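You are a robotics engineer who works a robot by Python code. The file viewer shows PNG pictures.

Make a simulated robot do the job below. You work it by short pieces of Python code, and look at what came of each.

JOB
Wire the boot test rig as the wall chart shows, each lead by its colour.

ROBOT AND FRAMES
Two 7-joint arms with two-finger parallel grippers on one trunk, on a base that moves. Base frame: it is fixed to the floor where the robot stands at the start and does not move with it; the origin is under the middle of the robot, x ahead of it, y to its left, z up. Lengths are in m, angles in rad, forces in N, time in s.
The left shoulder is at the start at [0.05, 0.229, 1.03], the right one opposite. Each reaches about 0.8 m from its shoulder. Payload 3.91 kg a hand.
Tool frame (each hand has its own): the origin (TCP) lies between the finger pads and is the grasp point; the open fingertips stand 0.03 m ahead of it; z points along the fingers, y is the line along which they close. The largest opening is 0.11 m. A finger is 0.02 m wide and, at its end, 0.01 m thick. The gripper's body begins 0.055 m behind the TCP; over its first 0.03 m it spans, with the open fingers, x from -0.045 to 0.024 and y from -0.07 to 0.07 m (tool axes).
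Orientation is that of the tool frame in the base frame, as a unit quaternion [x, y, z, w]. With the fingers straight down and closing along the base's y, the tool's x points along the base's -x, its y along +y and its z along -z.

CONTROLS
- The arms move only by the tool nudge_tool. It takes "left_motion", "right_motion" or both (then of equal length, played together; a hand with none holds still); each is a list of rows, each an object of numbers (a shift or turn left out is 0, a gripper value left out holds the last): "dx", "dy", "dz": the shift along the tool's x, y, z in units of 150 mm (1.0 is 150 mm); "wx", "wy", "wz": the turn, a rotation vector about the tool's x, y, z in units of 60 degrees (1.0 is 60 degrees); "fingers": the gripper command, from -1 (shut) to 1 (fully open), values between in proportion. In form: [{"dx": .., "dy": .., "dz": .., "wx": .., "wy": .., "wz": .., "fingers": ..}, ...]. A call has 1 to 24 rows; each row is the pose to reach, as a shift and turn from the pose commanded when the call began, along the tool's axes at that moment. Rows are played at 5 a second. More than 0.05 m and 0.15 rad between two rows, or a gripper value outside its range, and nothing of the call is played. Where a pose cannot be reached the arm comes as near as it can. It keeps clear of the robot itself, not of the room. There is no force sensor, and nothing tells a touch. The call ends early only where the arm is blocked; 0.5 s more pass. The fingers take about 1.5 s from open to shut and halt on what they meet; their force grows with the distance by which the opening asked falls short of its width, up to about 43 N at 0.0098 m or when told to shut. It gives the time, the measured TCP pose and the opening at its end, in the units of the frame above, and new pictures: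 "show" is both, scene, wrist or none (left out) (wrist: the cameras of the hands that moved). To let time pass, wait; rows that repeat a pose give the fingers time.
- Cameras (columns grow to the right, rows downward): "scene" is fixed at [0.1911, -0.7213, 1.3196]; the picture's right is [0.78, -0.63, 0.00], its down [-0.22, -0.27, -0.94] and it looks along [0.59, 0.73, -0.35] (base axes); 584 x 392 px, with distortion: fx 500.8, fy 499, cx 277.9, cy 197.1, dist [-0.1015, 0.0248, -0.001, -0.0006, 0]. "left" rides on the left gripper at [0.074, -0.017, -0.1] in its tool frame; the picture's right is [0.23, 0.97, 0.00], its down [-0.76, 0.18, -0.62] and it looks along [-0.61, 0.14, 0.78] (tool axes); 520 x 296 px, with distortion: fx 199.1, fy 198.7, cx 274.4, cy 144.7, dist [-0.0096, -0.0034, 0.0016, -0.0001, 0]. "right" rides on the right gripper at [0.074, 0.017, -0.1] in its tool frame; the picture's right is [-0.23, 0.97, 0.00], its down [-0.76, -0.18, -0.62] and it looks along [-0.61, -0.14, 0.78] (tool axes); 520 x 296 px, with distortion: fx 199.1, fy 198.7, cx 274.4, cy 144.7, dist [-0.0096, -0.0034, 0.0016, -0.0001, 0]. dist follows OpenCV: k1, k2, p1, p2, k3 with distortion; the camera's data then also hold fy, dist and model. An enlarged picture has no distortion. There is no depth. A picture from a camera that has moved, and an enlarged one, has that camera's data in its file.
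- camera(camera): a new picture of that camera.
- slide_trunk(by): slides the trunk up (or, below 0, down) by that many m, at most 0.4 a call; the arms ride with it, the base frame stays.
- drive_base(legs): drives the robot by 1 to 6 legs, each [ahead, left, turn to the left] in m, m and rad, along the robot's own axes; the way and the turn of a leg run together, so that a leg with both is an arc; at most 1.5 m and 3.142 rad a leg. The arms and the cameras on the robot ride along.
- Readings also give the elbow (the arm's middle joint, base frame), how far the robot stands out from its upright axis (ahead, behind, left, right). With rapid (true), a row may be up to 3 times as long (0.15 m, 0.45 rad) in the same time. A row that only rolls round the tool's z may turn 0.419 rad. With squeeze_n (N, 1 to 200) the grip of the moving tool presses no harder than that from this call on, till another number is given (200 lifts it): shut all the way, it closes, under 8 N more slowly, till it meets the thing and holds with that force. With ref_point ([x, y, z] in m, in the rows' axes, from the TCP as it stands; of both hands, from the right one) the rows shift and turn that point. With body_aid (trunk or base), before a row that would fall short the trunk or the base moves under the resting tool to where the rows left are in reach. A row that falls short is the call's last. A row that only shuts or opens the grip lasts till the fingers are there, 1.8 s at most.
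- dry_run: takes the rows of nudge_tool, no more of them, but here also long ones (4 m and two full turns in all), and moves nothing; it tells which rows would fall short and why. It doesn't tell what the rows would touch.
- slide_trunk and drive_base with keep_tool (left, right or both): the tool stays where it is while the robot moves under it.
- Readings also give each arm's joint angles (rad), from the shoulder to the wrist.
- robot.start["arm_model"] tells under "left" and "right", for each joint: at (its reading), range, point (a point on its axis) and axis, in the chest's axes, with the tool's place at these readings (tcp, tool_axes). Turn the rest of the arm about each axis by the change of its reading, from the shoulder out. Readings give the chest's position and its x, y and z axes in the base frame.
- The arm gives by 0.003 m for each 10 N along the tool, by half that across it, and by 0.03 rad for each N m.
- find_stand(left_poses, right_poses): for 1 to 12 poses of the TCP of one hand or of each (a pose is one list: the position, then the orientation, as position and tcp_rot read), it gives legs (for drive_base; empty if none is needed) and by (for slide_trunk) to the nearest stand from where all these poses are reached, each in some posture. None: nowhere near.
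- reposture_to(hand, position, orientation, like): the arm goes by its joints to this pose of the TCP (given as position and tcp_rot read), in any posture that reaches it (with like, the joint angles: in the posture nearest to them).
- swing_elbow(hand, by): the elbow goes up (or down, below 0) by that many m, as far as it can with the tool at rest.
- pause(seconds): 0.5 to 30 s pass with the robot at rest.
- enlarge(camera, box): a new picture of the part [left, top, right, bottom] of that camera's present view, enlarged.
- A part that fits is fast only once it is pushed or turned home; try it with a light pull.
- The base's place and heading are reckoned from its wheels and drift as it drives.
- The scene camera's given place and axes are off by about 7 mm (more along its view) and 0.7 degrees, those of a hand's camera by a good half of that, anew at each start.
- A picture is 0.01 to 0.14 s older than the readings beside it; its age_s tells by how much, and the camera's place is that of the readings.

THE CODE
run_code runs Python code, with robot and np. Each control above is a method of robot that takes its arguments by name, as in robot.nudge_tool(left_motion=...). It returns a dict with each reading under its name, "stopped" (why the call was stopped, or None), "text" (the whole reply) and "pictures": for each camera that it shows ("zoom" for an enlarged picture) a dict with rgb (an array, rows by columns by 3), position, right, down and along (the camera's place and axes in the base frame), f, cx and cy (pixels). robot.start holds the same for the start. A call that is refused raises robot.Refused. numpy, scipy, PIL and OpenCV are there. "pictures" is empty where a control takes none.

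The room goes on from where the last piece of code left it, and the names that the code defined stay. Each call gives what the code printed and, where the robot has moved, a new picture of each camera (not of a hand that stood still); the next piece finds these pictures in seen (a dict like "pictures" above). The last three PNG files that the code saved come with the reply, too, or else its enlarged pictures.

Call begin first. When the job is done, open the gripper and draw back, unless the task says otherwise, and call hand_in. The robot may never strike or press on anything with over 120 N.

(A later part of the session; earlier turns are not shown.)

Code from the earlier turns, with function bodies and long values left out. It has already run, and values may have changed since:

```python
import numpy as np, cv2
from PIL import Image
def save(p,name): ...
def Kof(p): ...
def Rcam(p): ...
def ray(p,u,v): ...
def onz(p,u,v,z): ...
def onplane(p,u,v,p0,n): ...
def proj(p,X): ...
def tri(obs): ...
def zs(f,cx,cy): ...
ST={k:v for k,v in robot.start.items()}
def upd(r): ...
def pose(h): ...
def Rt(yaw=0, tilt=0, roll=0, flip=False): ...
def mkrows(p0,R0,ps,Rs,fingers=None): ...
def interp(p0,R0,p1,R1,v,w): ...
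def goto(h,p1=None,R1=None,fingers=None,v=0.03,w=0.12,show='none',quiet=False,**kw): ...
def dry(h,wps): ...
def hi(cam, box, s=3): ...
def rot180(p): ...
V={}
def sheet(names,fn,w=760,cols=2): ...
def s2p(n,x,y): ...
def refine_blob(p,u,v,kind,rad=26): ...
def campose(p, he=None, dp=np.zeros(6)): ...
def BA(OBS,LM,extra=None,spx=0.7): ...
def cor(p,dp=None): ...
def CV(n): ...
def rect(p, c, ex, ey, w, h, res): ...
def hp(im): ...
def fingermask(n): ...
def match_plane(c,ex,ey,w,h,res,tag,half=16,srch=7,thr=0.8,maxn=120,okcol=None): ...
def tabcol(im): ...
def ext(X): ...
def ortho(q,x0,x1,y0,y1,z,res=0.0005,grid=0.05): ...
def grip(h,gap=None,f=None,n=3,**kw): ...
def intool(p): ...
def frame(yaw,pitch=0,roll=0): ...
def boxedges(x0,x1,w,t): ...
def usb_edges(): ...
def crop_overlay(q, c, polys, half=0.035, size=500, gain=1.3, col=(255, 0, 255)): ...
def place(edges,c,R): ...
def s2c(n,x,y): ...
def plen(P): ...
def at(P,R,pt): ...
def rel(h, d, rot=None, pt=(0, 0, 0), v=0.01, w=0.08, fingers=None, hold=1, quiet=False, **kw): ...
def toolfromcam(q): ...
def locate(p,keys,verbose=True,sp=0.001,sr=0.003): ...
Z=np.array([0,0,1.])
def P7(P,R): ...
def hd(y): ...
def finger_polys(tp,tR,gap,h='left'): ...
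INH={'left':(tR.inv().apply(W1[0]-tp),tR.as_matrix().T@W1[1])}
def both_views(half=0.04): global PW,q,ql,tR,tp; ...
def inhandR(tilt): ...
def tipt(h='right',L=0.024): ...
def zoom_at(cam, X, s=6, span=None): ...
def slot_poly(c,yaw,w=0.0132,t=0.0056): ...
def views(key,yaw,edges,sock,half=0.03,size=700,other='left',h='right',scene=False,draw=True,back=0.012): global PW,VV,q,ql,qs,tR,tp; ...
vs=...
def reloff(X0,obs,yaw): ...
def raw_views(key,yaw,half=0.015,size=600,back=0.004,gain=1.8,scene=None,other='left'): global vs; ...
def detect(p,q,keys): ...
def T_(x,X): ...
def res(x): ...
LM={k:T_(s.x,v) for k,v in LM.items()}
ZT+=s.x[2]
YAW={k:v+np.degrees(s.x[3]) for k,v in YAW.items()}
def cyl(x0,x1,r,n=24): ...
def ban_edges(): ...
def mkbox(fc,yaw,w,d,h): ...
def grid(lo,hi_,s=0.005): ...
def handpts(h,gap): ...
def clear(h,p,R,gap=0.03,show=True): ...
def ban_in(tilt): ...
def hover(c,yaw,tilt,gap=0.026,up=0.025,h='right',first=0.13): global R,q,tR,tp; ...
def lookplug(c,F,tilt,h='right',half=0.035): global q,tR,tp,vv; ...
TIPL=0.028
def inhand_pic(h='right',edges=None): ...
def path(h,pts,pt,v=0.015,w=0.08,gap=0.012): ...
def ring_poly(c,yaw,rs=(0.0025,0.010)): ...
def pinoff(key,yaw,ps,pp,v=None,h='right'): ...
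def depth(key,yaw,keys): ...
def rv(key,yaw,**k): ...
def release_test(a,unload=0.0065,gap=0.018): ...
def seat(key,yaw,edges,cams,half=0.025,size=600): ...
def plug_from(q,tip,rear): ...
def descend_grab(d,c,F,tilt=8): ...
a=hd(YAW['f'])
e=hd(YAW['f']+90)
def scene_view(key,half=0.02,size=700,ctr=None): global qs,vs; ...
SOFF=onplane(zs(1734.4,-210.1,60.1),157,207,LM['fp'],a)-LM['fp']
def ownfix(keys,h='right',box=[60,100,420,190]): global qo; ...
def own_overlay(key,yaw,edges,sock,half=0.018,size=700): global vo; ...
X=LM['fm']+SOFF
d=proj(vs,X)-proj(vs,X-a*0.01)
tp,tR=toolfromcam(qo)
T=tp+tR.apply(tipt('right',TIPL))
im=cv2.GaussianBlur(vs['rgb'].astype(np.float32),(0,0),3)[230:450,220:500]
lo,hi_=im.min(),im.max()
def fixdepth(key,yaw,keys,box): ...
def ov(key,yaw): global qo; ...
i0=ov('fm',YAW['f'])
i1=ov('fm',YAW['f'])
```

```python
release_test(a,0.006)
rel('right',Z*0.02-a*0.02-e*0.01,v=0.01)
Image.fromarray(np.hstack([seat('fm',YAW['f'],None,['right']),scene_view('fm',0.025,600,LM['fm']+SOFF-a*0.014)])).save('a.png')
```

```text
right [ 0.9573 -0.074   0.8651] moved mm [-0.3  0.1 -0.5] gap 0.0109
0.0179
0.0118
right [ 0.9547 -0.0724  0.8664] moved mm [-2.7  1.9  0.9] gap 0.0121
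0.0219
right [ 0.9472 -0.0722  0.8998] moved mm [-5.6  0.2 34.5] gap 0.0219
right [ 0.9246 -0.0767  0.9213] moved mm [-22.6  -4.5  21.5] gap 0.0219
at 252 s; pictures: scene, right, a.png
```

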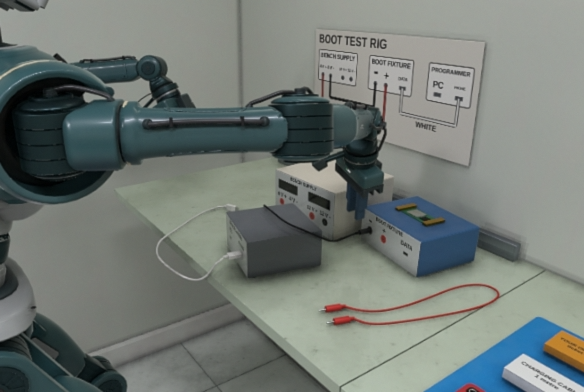

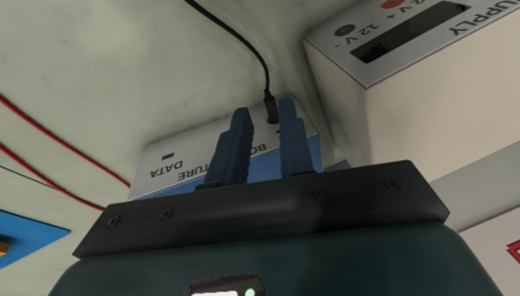

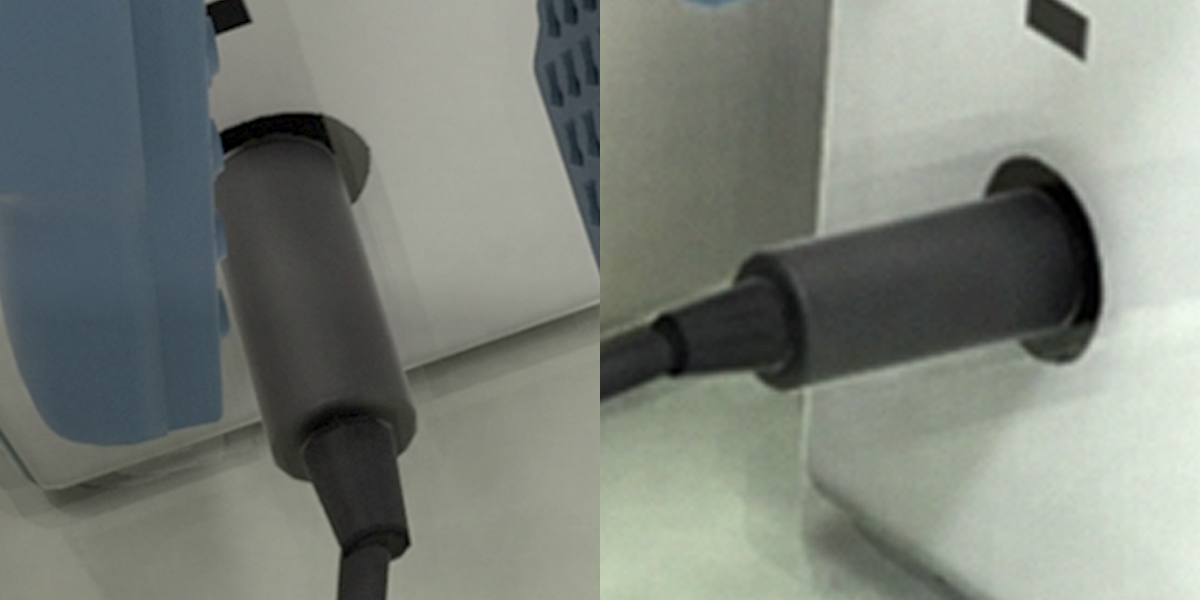

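```python
goto('right',[0.84,-0.18,0.98],Rt(20,8),v=0.025,fingers=0.3)
goto('right',[0.80,-0.22,0.96],Rt(90,8),v=0.025)
goto('right',[0.765,-0.23,0.91],Rt(158,8),v=0.025)
V['Re']=rot180(hi('right',[190,10,363,150],4)); q=cor(V['Re']); save(q,'a.png')
```

```text
right [ 0.8406 -0.1789  0.9794] err mm [ 0.6  1.1 -0.6] deg 0.34 gap 0.0715 q [ 1.78  0.92 -1.85  1.48  1.68 -1.34  0.18]
right [ 0.799  -0.2222  0.9601] err mm [-1.  -2.2  0.1] deg 0.27 gap 0.0715 q [ 1.7   1.05 -1.79  1.48  1.78 -1.41 -1.18]
right [ 0.7639 -0.2286  0.9088] err mm [-1.1  1.4 -1.2] deg 0.23 gap 0.0715 q [ 1.56  1.06 -1.75  1.52  1.68 -1.48 -2.31]
at 259 s; pictures: scene, right, a.png
```

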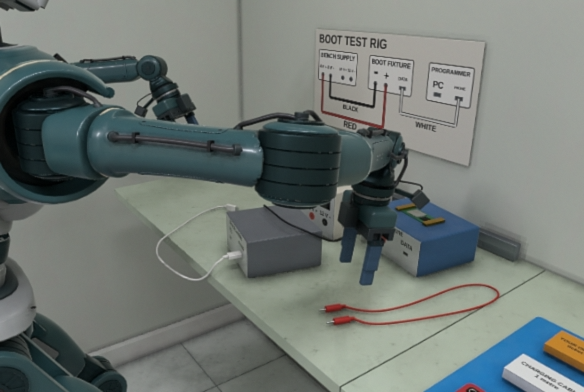

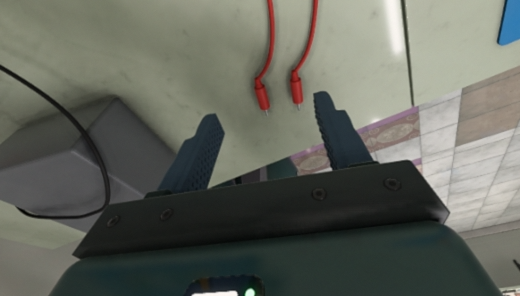

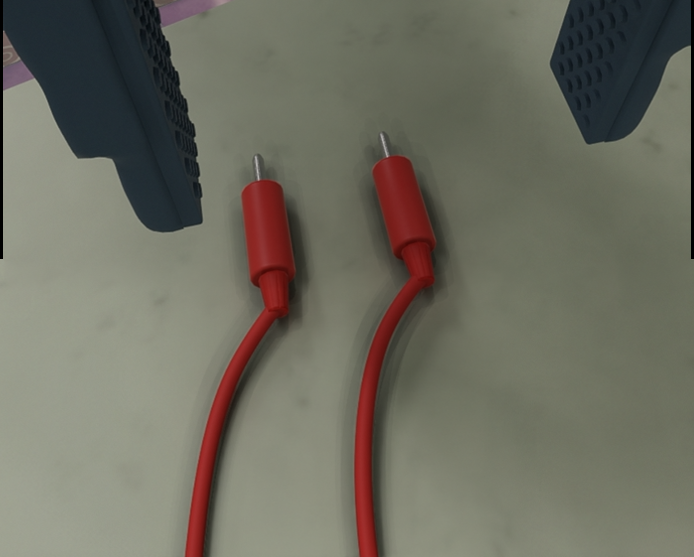

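```python
c2,y2=plug_from(q,(258,154),(277,312))
c,yaw=plug_from(q,(383,132),(424,282)); R1_=(c,frame(yaw))
hover(c,yaw,8,first=0.07)
Image.fromarray(lookplug(*R1_,8)).save('a.png')
```

```text
plug [ 0.7217 -0.2383  0.8067] yaw 155.98443131785766 len 0.05175652837244649
plug [ 0.7375 -0.2024  0.8067] yaw 155.9690345079204 len 0.05157827784200715
right [ 0.7436 -0.2036  0.9023] err mm [ 0.9682  1.0713 -0.1945] deg 0.43 gap 0.0263 q [ 1.54  1.09 -1.75  1.65  1.66 -1.44 -2.18]
right [ 0.7434 -0.2064  0.8585] err mm [ 0.7682 -1.7287  1.0055] deg 0.32 gap 0.0263 q [ 1.45  1.06 -1.77  1.6   1.62 -1.36 -2.19]
grasp pt - plug: cam [-0.3435 -0.1813 25.735 ] reading [ 0.6883 -1.76   26.0188]
at 261 s; pictures: scene, right, a.png
```

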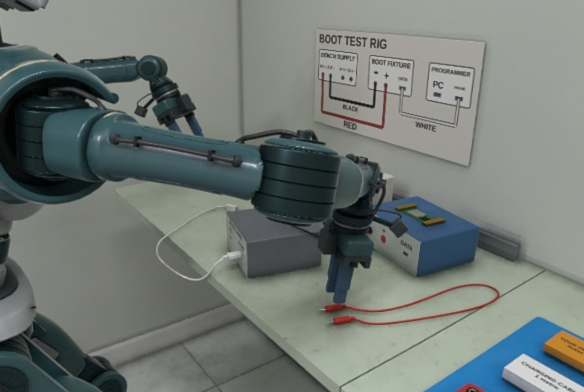

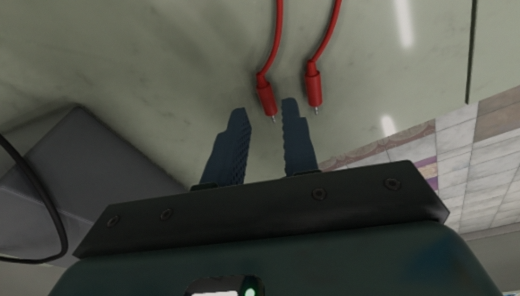

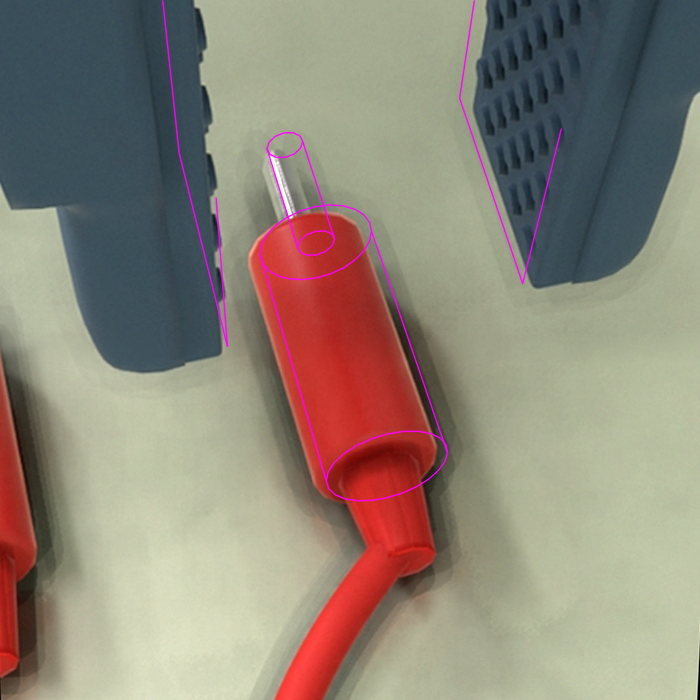

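```python
c=onz(vv,338,355,ZT+0.006); R1_=(c,R1_[1]); d=c-(tp+tR.apply(ban_in(8)[0])); print(d)
descend_grab([d[0],d[1],-0.0256],*R1_)
```

```text
[ 0.0001 -0.0011 -0.0257]
right [ 0.7438 -0.208   0.8464] moved mm [  0.4  -1.6 -12.1] gap 0.0263
right [ 0.7432 -0.2073  0.8332] moved mm [ -0.6   0.7 -13.2] gap 0.0263
grasp pt - plug: cam [ 1.986  -0.5002  0.5561] reading [ 0.744  -1.3596  0.7078]
0.0169
0.0107
right [ 0.7432 -0.2078  0.8508] moved mm [ 0.  -0.5 17.7] gap 0.0107
at 266 s; pictures: scene, right, a.png
```

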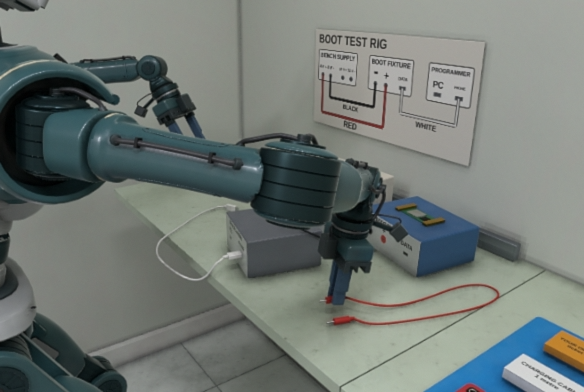

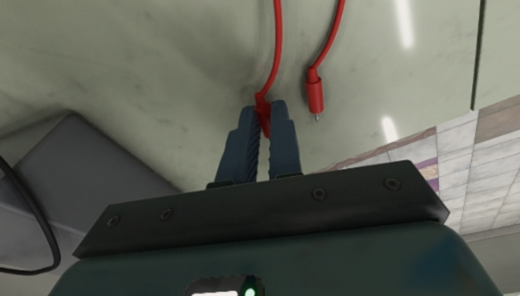

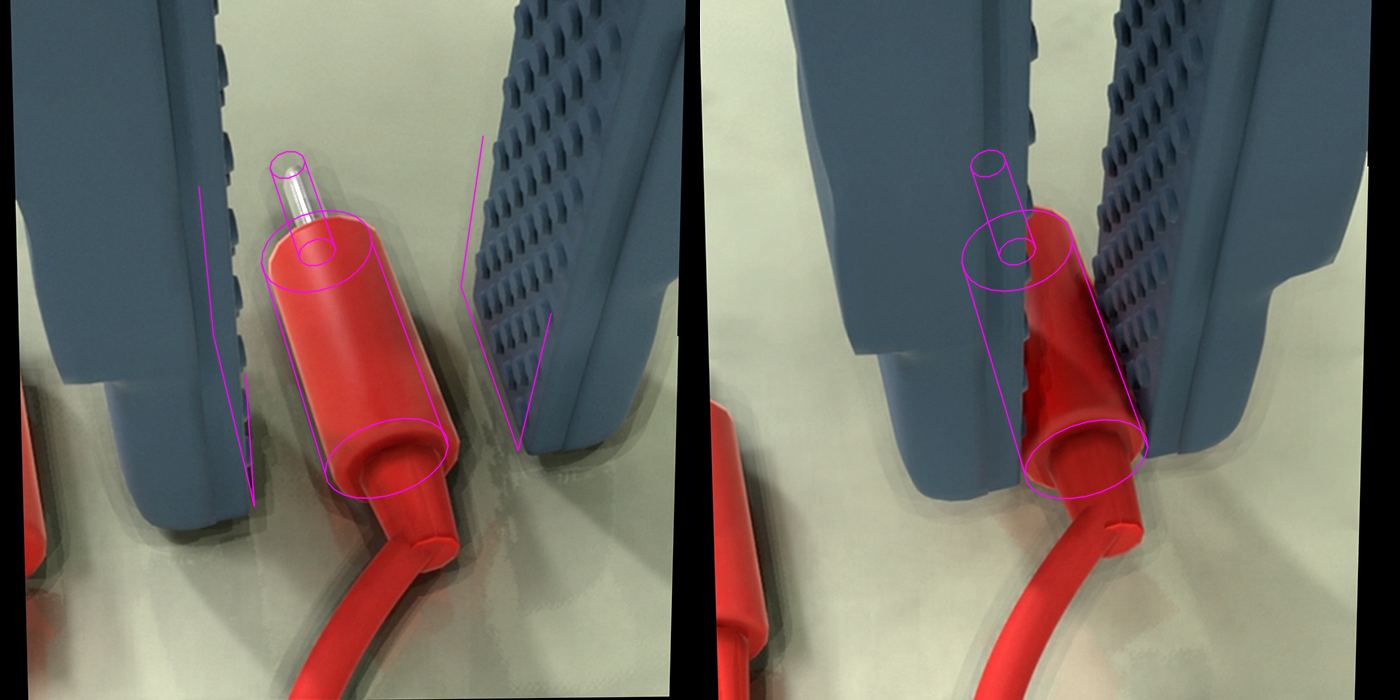

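```python
c_,Ri=INH['right']; INH['right']=(c_+Ri[:,0]*0.0003+Ri[:,2]*0.0003,Ri); pt=INH['right'][0]
R=Rt(YAW['f'],8)
path('right',[([0.75,-0.19,0.86],Rt(140,8)),([0.785,-0.17,0.87],Rt(85,8)),([0.84,-0.15,0.865],Rt(30,8))],pt,v=0.01,w=0.1)
save(robot.camera(camera='scene')['pictures']['scene'],'b.png')
path('right',[([0.895,-0.118,0.85],R),(LM['fp']-a*(0.028+0.006),R)],pt,v=0.01,w=0.1)
ownfix(['data'],box=[60,100,420,200]); save(qo,'c.png')
Image.fromarray(np.hstack([own_overlay('fp',YAW['f'],ban_edges(),ring_poly(LM['fp'],YAW['f'],(0.0025,0.009))),scene_view('fp',0.018)])).save('a.png')
```

```text
right [ 0.7546 -0.1938  0.8876] err mm [0.06   0.0095 2.0954] deg 0.19 gap 0.0107 q [ 1.48  1.05 -1.7   1.61  1.65 -1.4  -1.91]
right [ 0.7846 -0.174   0.8956] err mm [0.1165 1.9041 0.0954] deg 0.21 gap 0.0107 q [ 1.45  1.03 -1.64  1.6   1.62 -1.31 -0.94]
right [ 0.836  -0.1545  0.8901] err mm [ 1.1326 -1.5367 -0.4046] deg 0.27 gap 0.0107 q [ 1.42  0.89 -1.6   1.48  1.48 -1.27  0.08]
right [ 0.89   -0.1159  0.876 ] err mm [0.7583 0.6976 0.4954] deg 0.42 gap 0.0107 q [ 1.4   0.63 -1.6   1.2   1.38 -1.31  0.85]
right [ 0.9257 -0.114   0.8648] err mm [-2.3057 -0.4105 -1.1344] deg 0.46 gap 0.0107 q [ 1.38  0.49 -1.58  0.93  1.4  -1.28  0.71]
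locate ['data'] [-0.3 -0.7  0.4 -0.5 -0.  -0.4] [ 0.2 -0.1]
at 275 s; pictures: scene, right, b.png, c.png, a.png
```

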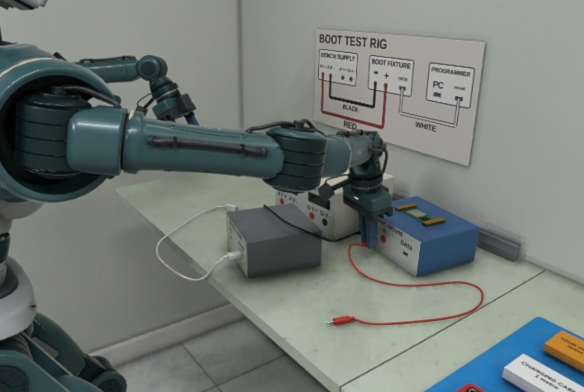

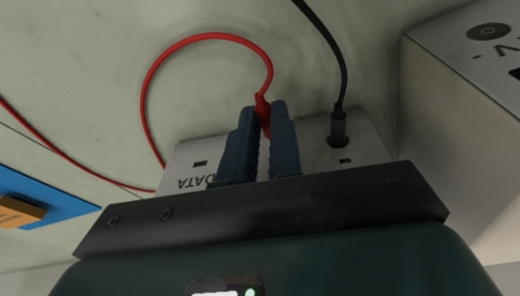

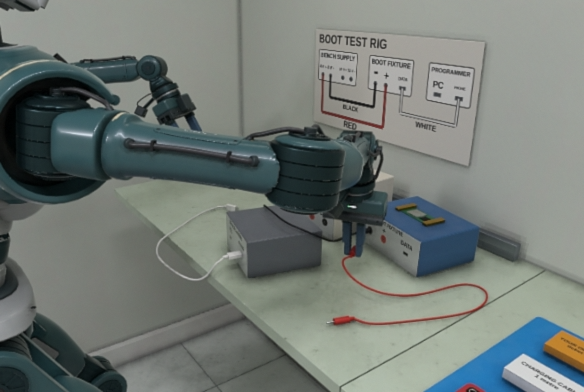

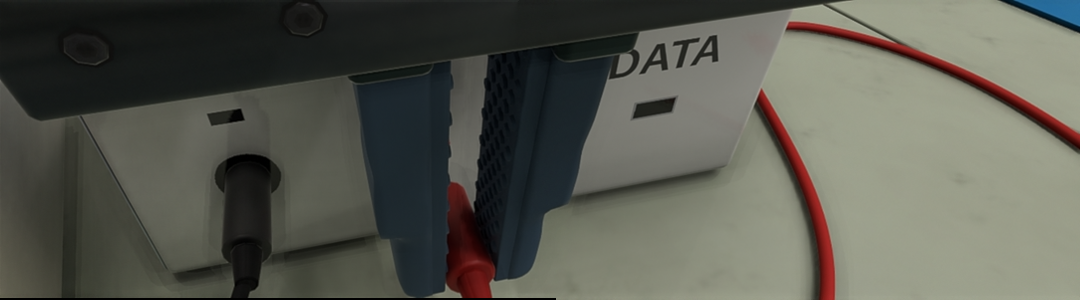

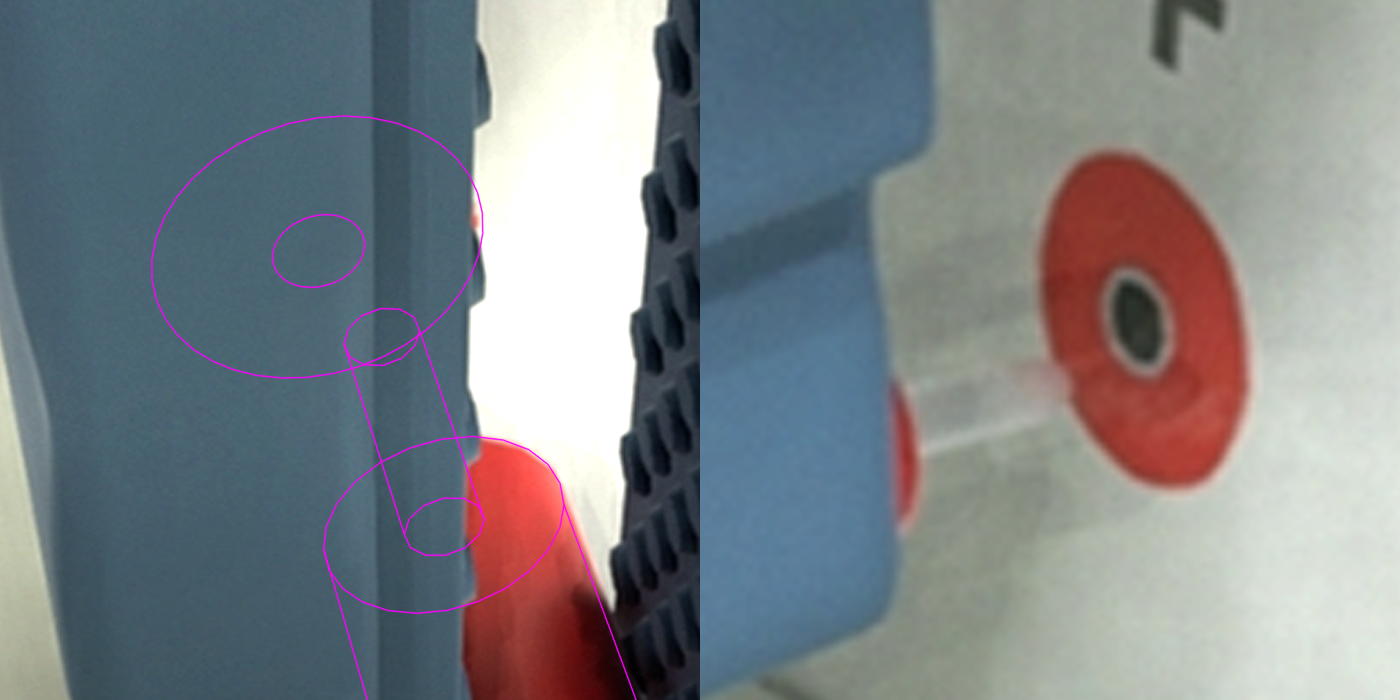

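```python
tp,tR=toolfromcam(qo); T=tp+tR.apply(tipt('right',TIPL)); print(frame(YAW['f']).T@(T-LM['fp'])*1e3)
D=reloff(LM['fp'],[(vo,proj(vo,LM['fp'])+[-3,0],proj(vo,T)+[0,2]),(vs,(445,320),(374,386))],YAW['f'])
rel('right',frame(YAW['f'])@(np.array([-0.0025,0,0])-D),v=0.002)
ownfix(['data'],box=[60,100,420,200]); tp,tR=toolfromcam(qo); T=tp+tR.apply(tipt('right',TIPL)); print(frame(YAW['f']).T@(T-LM['fp'])*1e3)
Image.fromarray(np.hstack([own_overlay('fp',YAW['f'],ban_edges(),ring_poly(LM['fp'],YAW['f'],(0.0025,0.009))),scene_view('fp',0.018)])).save('a.png')
```

```text
[-7.3623 -1.8173 -0.0968]
offset ahead,left,up mm [-6.07 -2.21 -1.51] res [0.02 0.02]
right [ 0.9304 -0.1124  0.8663] moved mm [4.7 1.6 1.5] gap 0.0107
locate ['data'] [-0.3 -1.5  1.3 -1.3 -0.2 -0.5] [ 0.3 -0.3]
[-4.4329 -0.0627  2.1032]
at 277 s; pictures: scene, right, a.png
```

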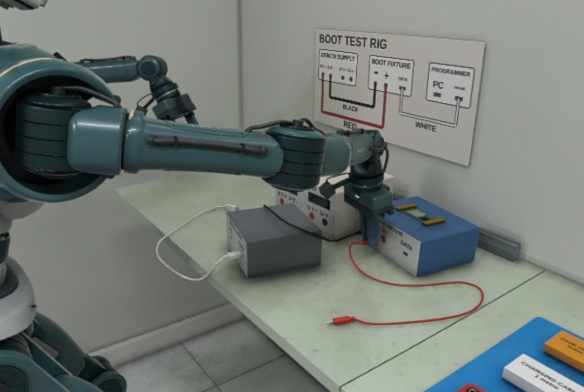

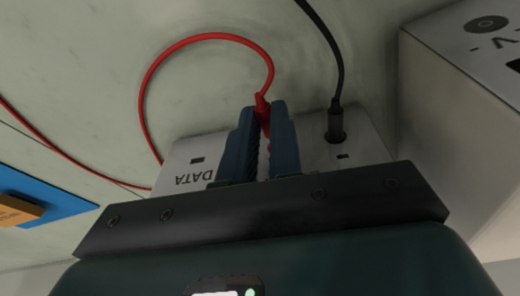

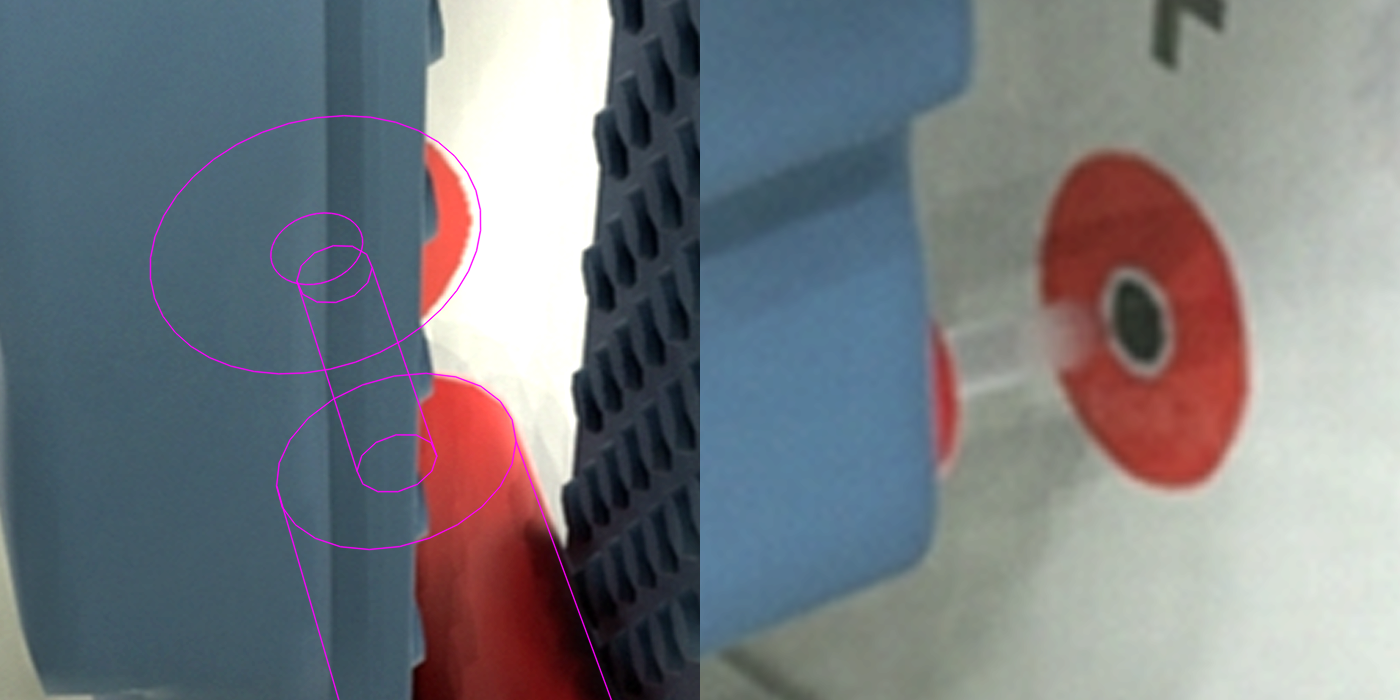

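```python
D=reloff(LM['fp'],[(vo,proj(vo,LM['fp'])+[-6,0],proj(vo,T)+[0,2]),(vs,(445,320),(413,327))],YAW['f'])
rel('right',frame(YAW['f'])@np.array([0.0012,-D[1],-D[2]]),v=0.002,hold=0)
rel('right',a*0.007,v=0.0015)
Image.fromarray(ov('fp',YAW['f'])).save('a.png')
```

```text
offset ahead,left,up mm [-2.7 -0.7  0.4] res [0.09 0.09]
right [ 0.9316 -0.1125  0.8666] moved mm [ 1.2 -0.1  0.3] gap 0.0107
right [ 0.9374 -0.1123  0.8653] moved mm [ 5.8  0.2 -1.3] gap 0.0107
at 279 s; pictures: scene, right, a.png
```

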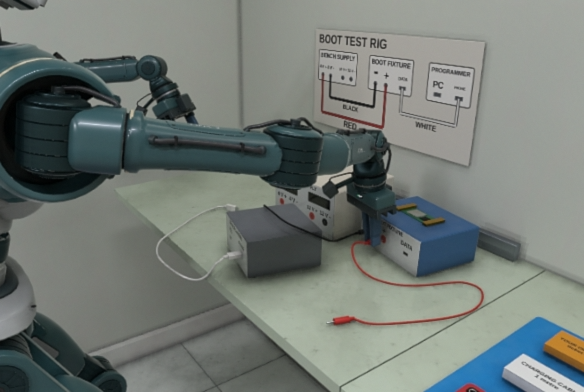

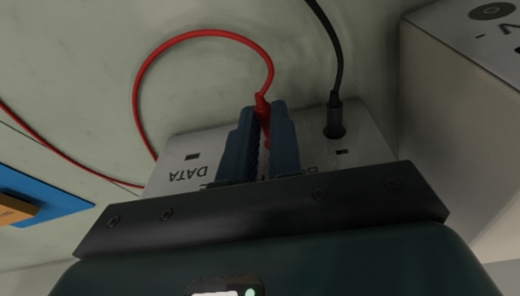

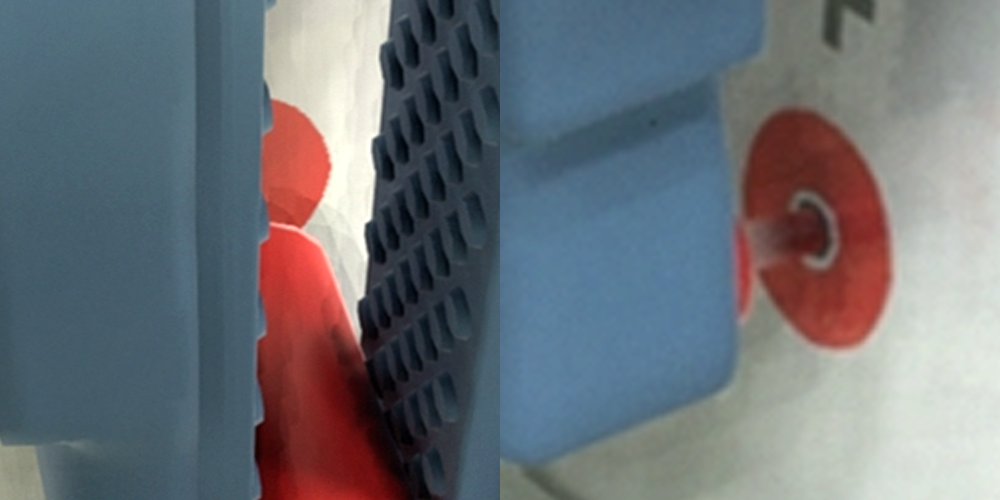

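```python
rel('right',a*0.0135,v=0.0015,hold=2)
i0=ov('fp',YAW['f'])
rel('right',a*0.0015,v=0.001,hold=2)
i1=ov('fp',YAW['f'])
Image.fromarray(np.vstack([i0,i1])).save('a.png')
```

```text
right [ 0.9473 -0.1163  0.8663] moved mm [ 9.9 -4.   1. ] gap 0.0107
right [ 0.9474 -0.1163  0.8664] moved mm [0.1 0.  0.1] gap 0.0107
at 282 s; pictures: scene, right, a.png
```

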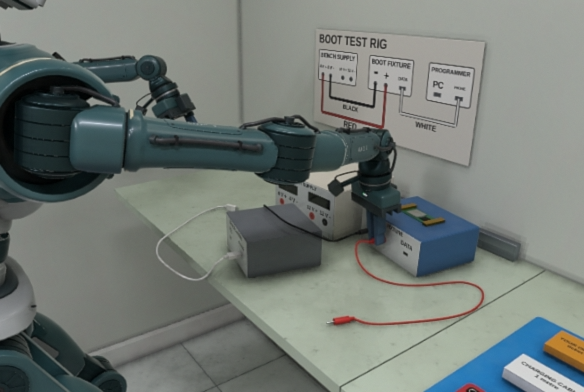

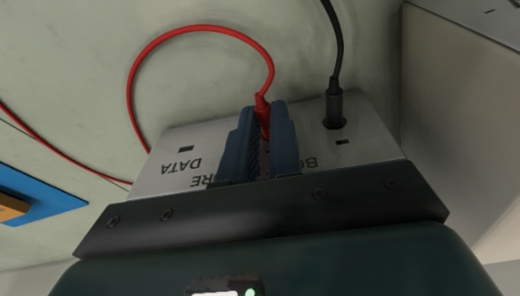

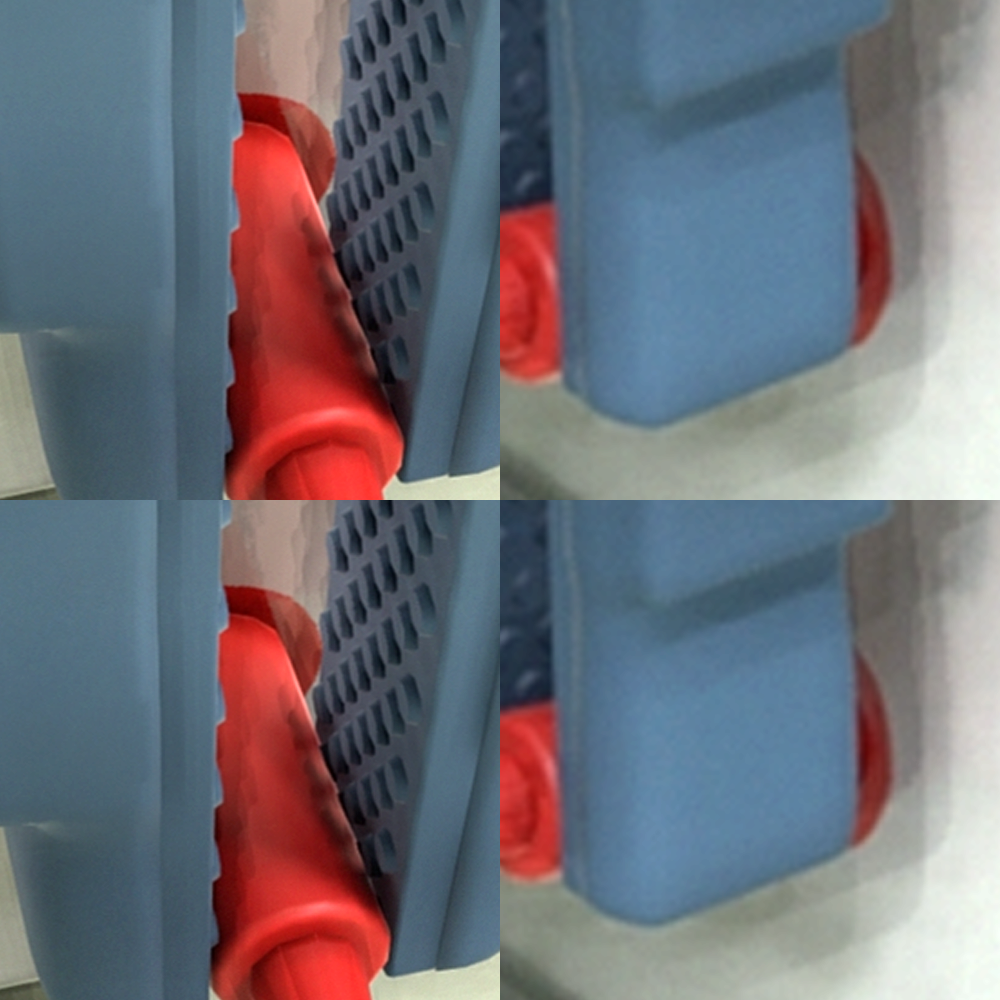

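```python
release_test(a,0.0062)
rel('right',Z*0.03-a*0.02,v=0.01)
Image.fromarray(np.hstack([seat('fp',YAW['f'],None,['right']),scene_view('fp',0.025,600,LM['fp']+SOFF-a*0.014)])).save('b.png')
goto('right',[0.84,-0.18,0.98],Rt(20,8),v=0.025,fingers=0.3)
goto('right',[0.80,-0.22,0.96],Rt(90,8),v=0.025)
goto('right',[0.75,-0.25,0.91],Rt(156,8),v=0.025)
V['Re']=rot180(hi('right',[190,10,363,150],4)); q=cor(V['Re']); save(q,'a.png')
```

```text
right [ 0.9469 -0.1161  0.8659] moved mm [-0.5  0.2 -0.5] gap 0.0107
0.0177
0.0119
right [ 0.9435 -0.1152  0.8652] moved mm [-2.6  1.4 -0.3] gap 0.0119
0.0219
right [ 0.9363 -0.1132  0.9015] moved mm [-6.1 -0.2 35.3] gap 0.0219
right [ 0.9163 -0.1099  0.9299] moved mm [-20.    3.3  28.4] gap 0.0219
right [ 0.8407 -0.1791  0.9797] err mm [ 0.7  0.9 -0.3] deg 0.39 gap 0.0715 q [ 1.55  0.93 -1.5   1.47  1.52 -1.48  0.19]
right [ 0.7997 -0.2198  0.9613] err mm [-0.3  0.2  1.3] deg 0.35 gap 0.0715 q [ 1.45  1.05 -1.43  1.48  1.64 -1.54 -1.16]
right [ 0.7507 -0.25    0.9093] err mm [ 0.7  0.  -0.7] deg 0.12 gap 0.0715 q [ 1.33  1.14 -1.43  1.55  1.57 -1.58 -2.31]
at 298 s; pictures: scene, right, b.png, a.png
```

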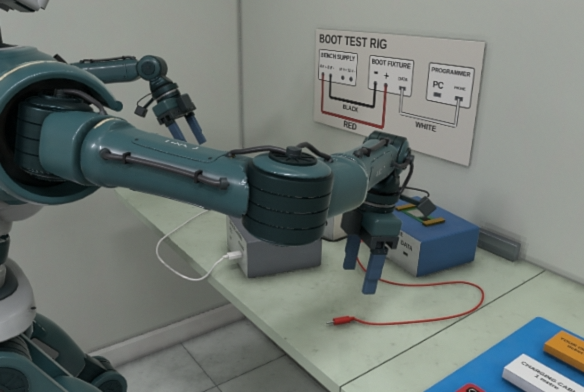

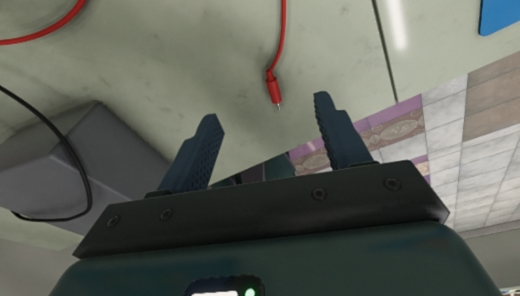

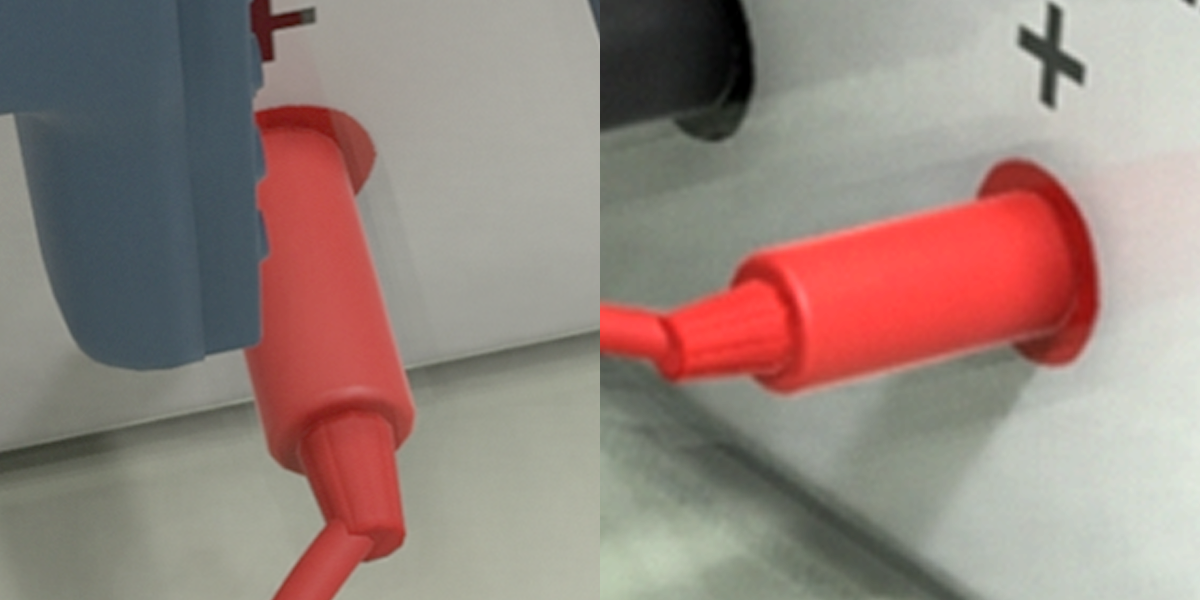

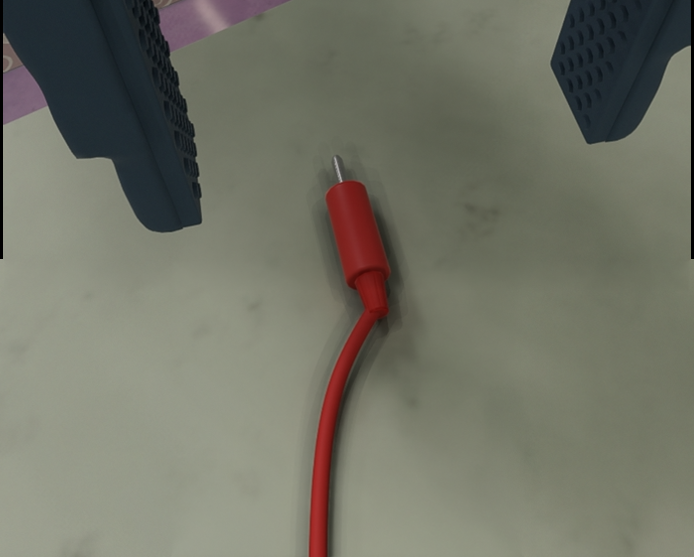

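```python
c,yaw=plug_from(q,(336,155),(378,312)); R2_=(c,frame(yaw))
hover(c,yaw,8,first=0.07)
Image.fromarray(lookplug(*R2_,8)).save('a.png'); print(ST['right_elbow'])
```

```text
plug [ 0.7228 -0.2399  0.8067] yaw 156.30966872824462 len 0.05149234498556571
right [ 0.7273 -0.2418  0.9041] err mm [-0.6197  0.3927  1.6055] deg 0.10 gap 0.0263 q [ 1.3   1.19 -1.43  1.66  1.57 -1.56 -2.26]
right [ 0.7281 -0.2427  0.8569] err mm [ 0.1803 -0.5073 -0.5945] deg 0.10 gap 0.0262 q [ 1.21  1.16 -1.46  1.61  1.53 -1.45 -2.28]
grasp pt - plug: cam [ 0.2495 -0.183  23.9583] reading [ 0.1227 -0.4609 24.4212]
[0.4825, -0.3662, 1.1098]
at 300 s; pictures: scene, right, a.png
```

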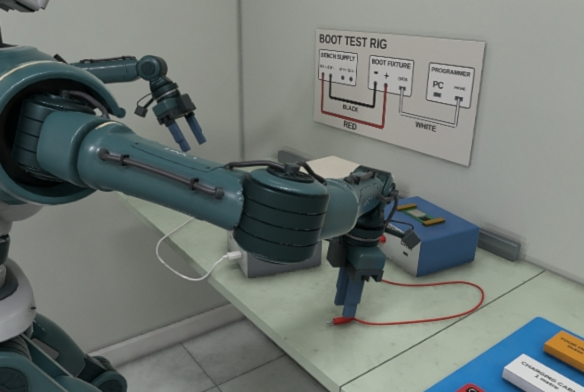

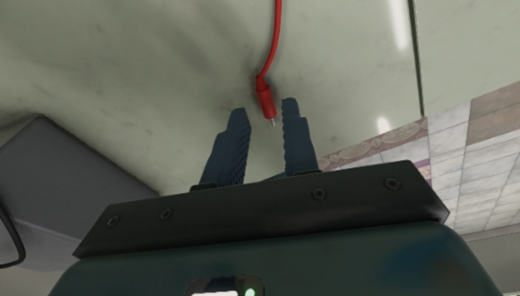

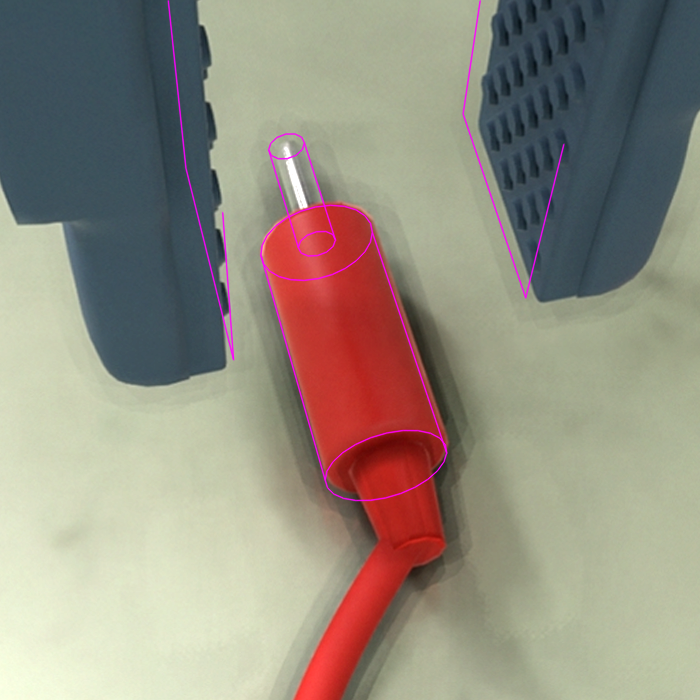

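```python
descend_grab([-0.0003,0.0002,-0.0241],*R2_)
```

```text
right [ 0.7266 -0.244   0.8463] moved mm [ -1.5  -1.3 -10.6] gap 0.0262
right [ 0.7287 -0.2442  0.8325] moved mm [  2.1  -0.2 -13.8] gap 0.0262
grasp pt - plug: cam [ 0.8067 -1.9865  1.1343] reading [ 0.7896 -1.9734  0.0067]
0.0171
0.0106
right [ 0.7271 -0.2445  0.8532] moved mm [-1.2 -0.8 20.7] gap 0.0106
at 305 s; pictures: scene, right, a.png
```

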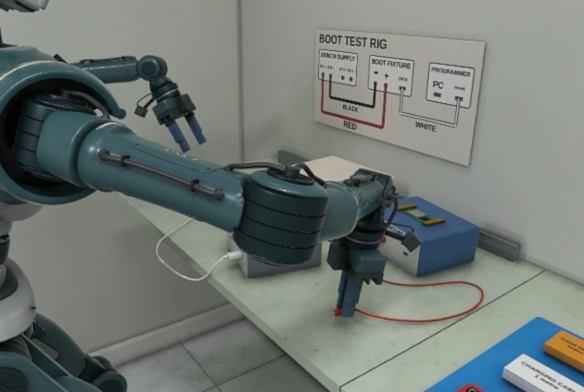

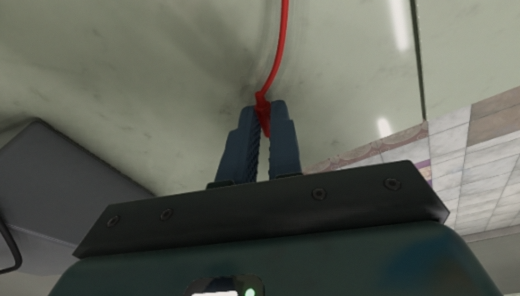

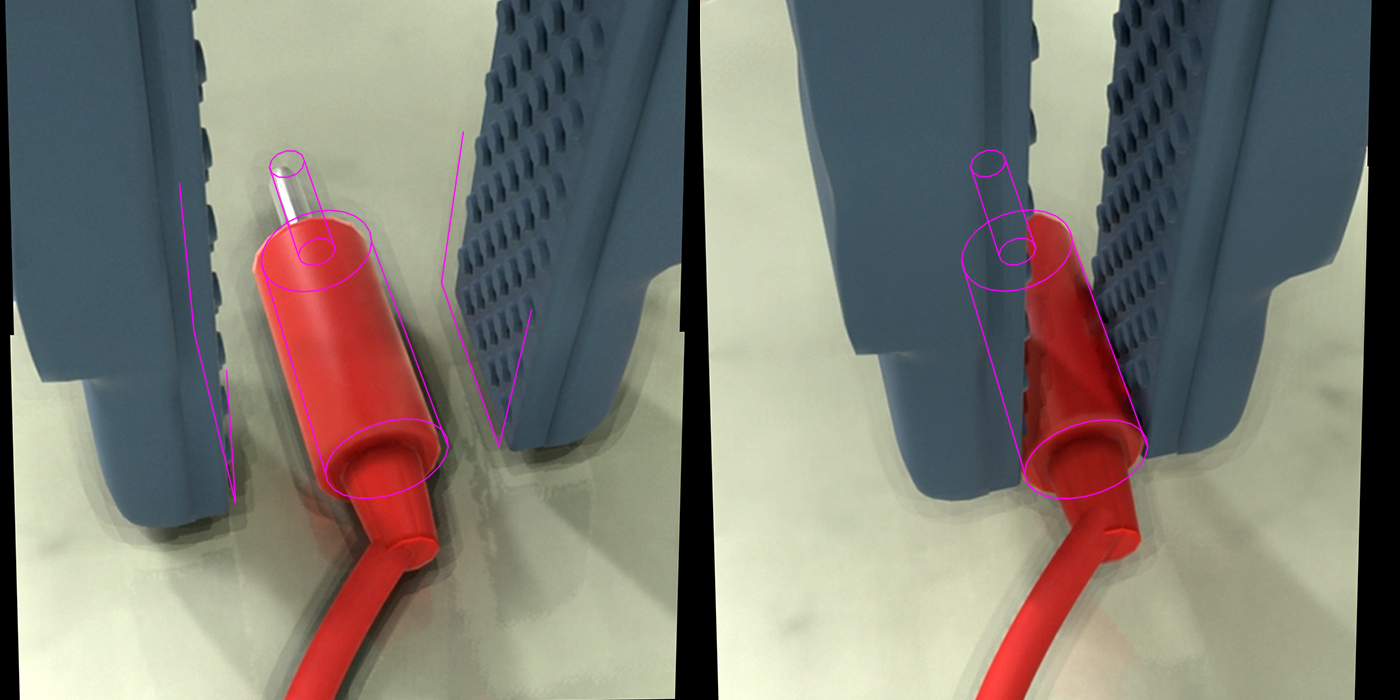

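```python
pt=INH['right'][0]; a=hd(YAW['s']); e=hd(YAW['s']+90); R=Rt(YAW['s'],8)
path('right',[([0.70,-0.19,0.90],Rt(125,8)),([0.70,-0.05,0.94],Rt(85,8)),([0.77,0.10,0.94],Rt(45,8))],pt,v=0.012,w=0.1)
save(robot.camera(camera='scene')['pictures']['scene'],'b.png')
path('right',[([0.86,0.178,0.91],Rt(5,8))],pt,v=0.012,w=0.1)
dry('right',[(at(LM['s4p']-a*0.04,R,pt),R),(at(LM['s4p']-a*0.005,R,pt),R)]); print(ST['chest position'])
```

```text
right [ 0.7043 -0.1939  0.9249] err mm [ 1.0727  0.709  -0.9046] deg 0.12 gap 0.0106 q [ 1.32  1.24 -1.41  1.87  1.61 -1.52 -1.56]
right [ 0.7007 -0.0536  0.9663] err mm [1.1904 2.0052 0.4954] deg 0.13 gap 0.0106 q [ 1.39  0.96 -1.37  2.05  1.56 -1.53 -0.4 ]
right [0.7652 0.0951 0.9651] err mm [-0.8214 -0.9214 -0.7046] deg 0.28 gap 0.0106 q [ 1.44  0.43 -1.42  1.7   1.4  -1.56  0.47]
right [0.8541 0.1772 0.9358] err mm [-0.2948 -0.3096 -0.0046] deg 0.46 gap 0.0106 q [ 1.42  0.   -1.43  1.03  1.26 -1.52  0.93]
right hand would fall short: row 2 (row 2: the arm is stretched; short by 0.016 m and 0.0 rad; no clear posture reaches the last pose from here; it does with the base 0.1 m ahead and 0.0 to the left; it does with the tool turned by [0.349, -0.384, 0.052] rad about the base axes; with body_aid the robot looks for a place from which the rows are in reach)
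[0.297, 0.139, 1.1595]
at 316 s; pictures: scene, right, b.png
```

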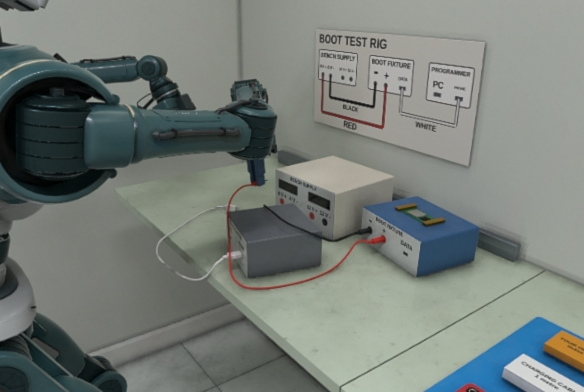

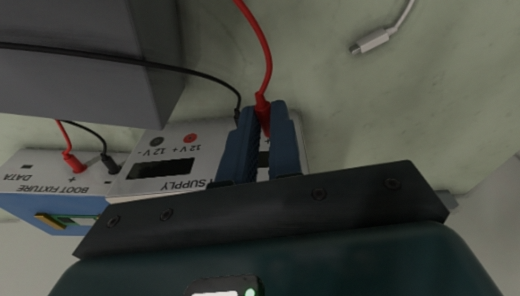

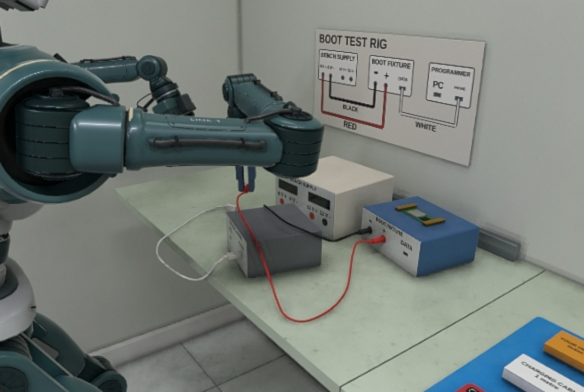

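```python
save(hi('scene',[140,170,400,310],3),'a.png')
save(rot180(hi('left',[0,0,300,150],3)),'b.png')
```

```text
at 316 s; pictures: a.png, b.png
```

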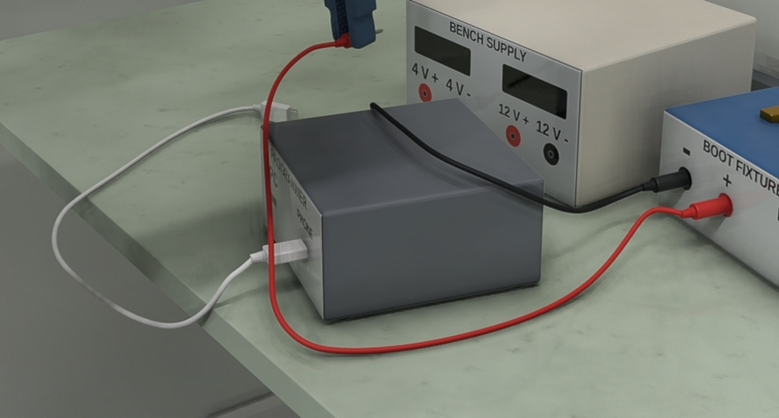

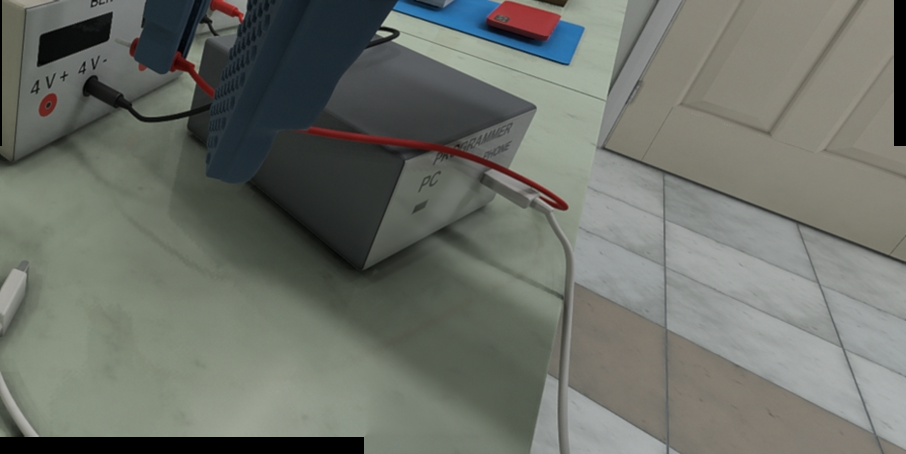

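```python
path('right',[([0.84,0.16,1.00],Rt(10,8)),([0.85,0.08,1.03],Rt(15,8))],pt,v=0.012,w=0.1)
r=upd(robot.drive_base(legs=[[0.035,0.05,0]])); print(r['text'])
save(hi('scene',[140,120,400,310],2.5),'a.png')
```

```text
right [0.8324 0.1603 1.0269] err mm [-2.0589  1.277   1.0954] deg 0.23 gap 0.0106 q [ 1.56  0.09 -1.36  1.21  1.38 -1.68  0.92]
right [0.8447 0.0774 1.0569] err mm [ 0.1349 -1.1437  1.0954] deg 0.17 gap 0.0106 q [ 1.58  0.3  -1.3   1.32  1.41 -1.74  0.73]
clock: 321.3
left_position: [0.8154, 0.4097, 0.9989]
left_tcp_rot: [0.482, 0.837, -0.13, 0.222]
left_finger_gap: 0.0695
left_joint angles: [1.422, 1.094, -1.365, 1.873, 1.679, -1.162, -0.302]
left_elbow: [0.5392, 0.6848, 1.1354]
right_position: [0.8803, 0.1281, 1.0568]
right_tcp_rot: [-0.129, 0.989, 0.009, 0.069]
right_finger_gap: 0.0106
right_joint angles: [1.583, 0.3, -1.299, 1.316, 1.414, -1.738, 0.731]
right_elbow: [0.684, -0.1165, 1.1655]
trunk travel left (down, up): [-0.376, 0.127]
robot x, y, heading: [0.3314, 0.1866, 0.001]
stands out: [0.588, 0.295, 0.562, 0.372]
chest position: [0.3318, 0.1877, 1.1552]
chest axes: [[1.0, 0.0023, -0.0002], [-0.0023, 1.0, -0.0003], [0.0002, 0.0003, 1.0]]
at 321 s; pictures: scene, right, left, a.png
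```

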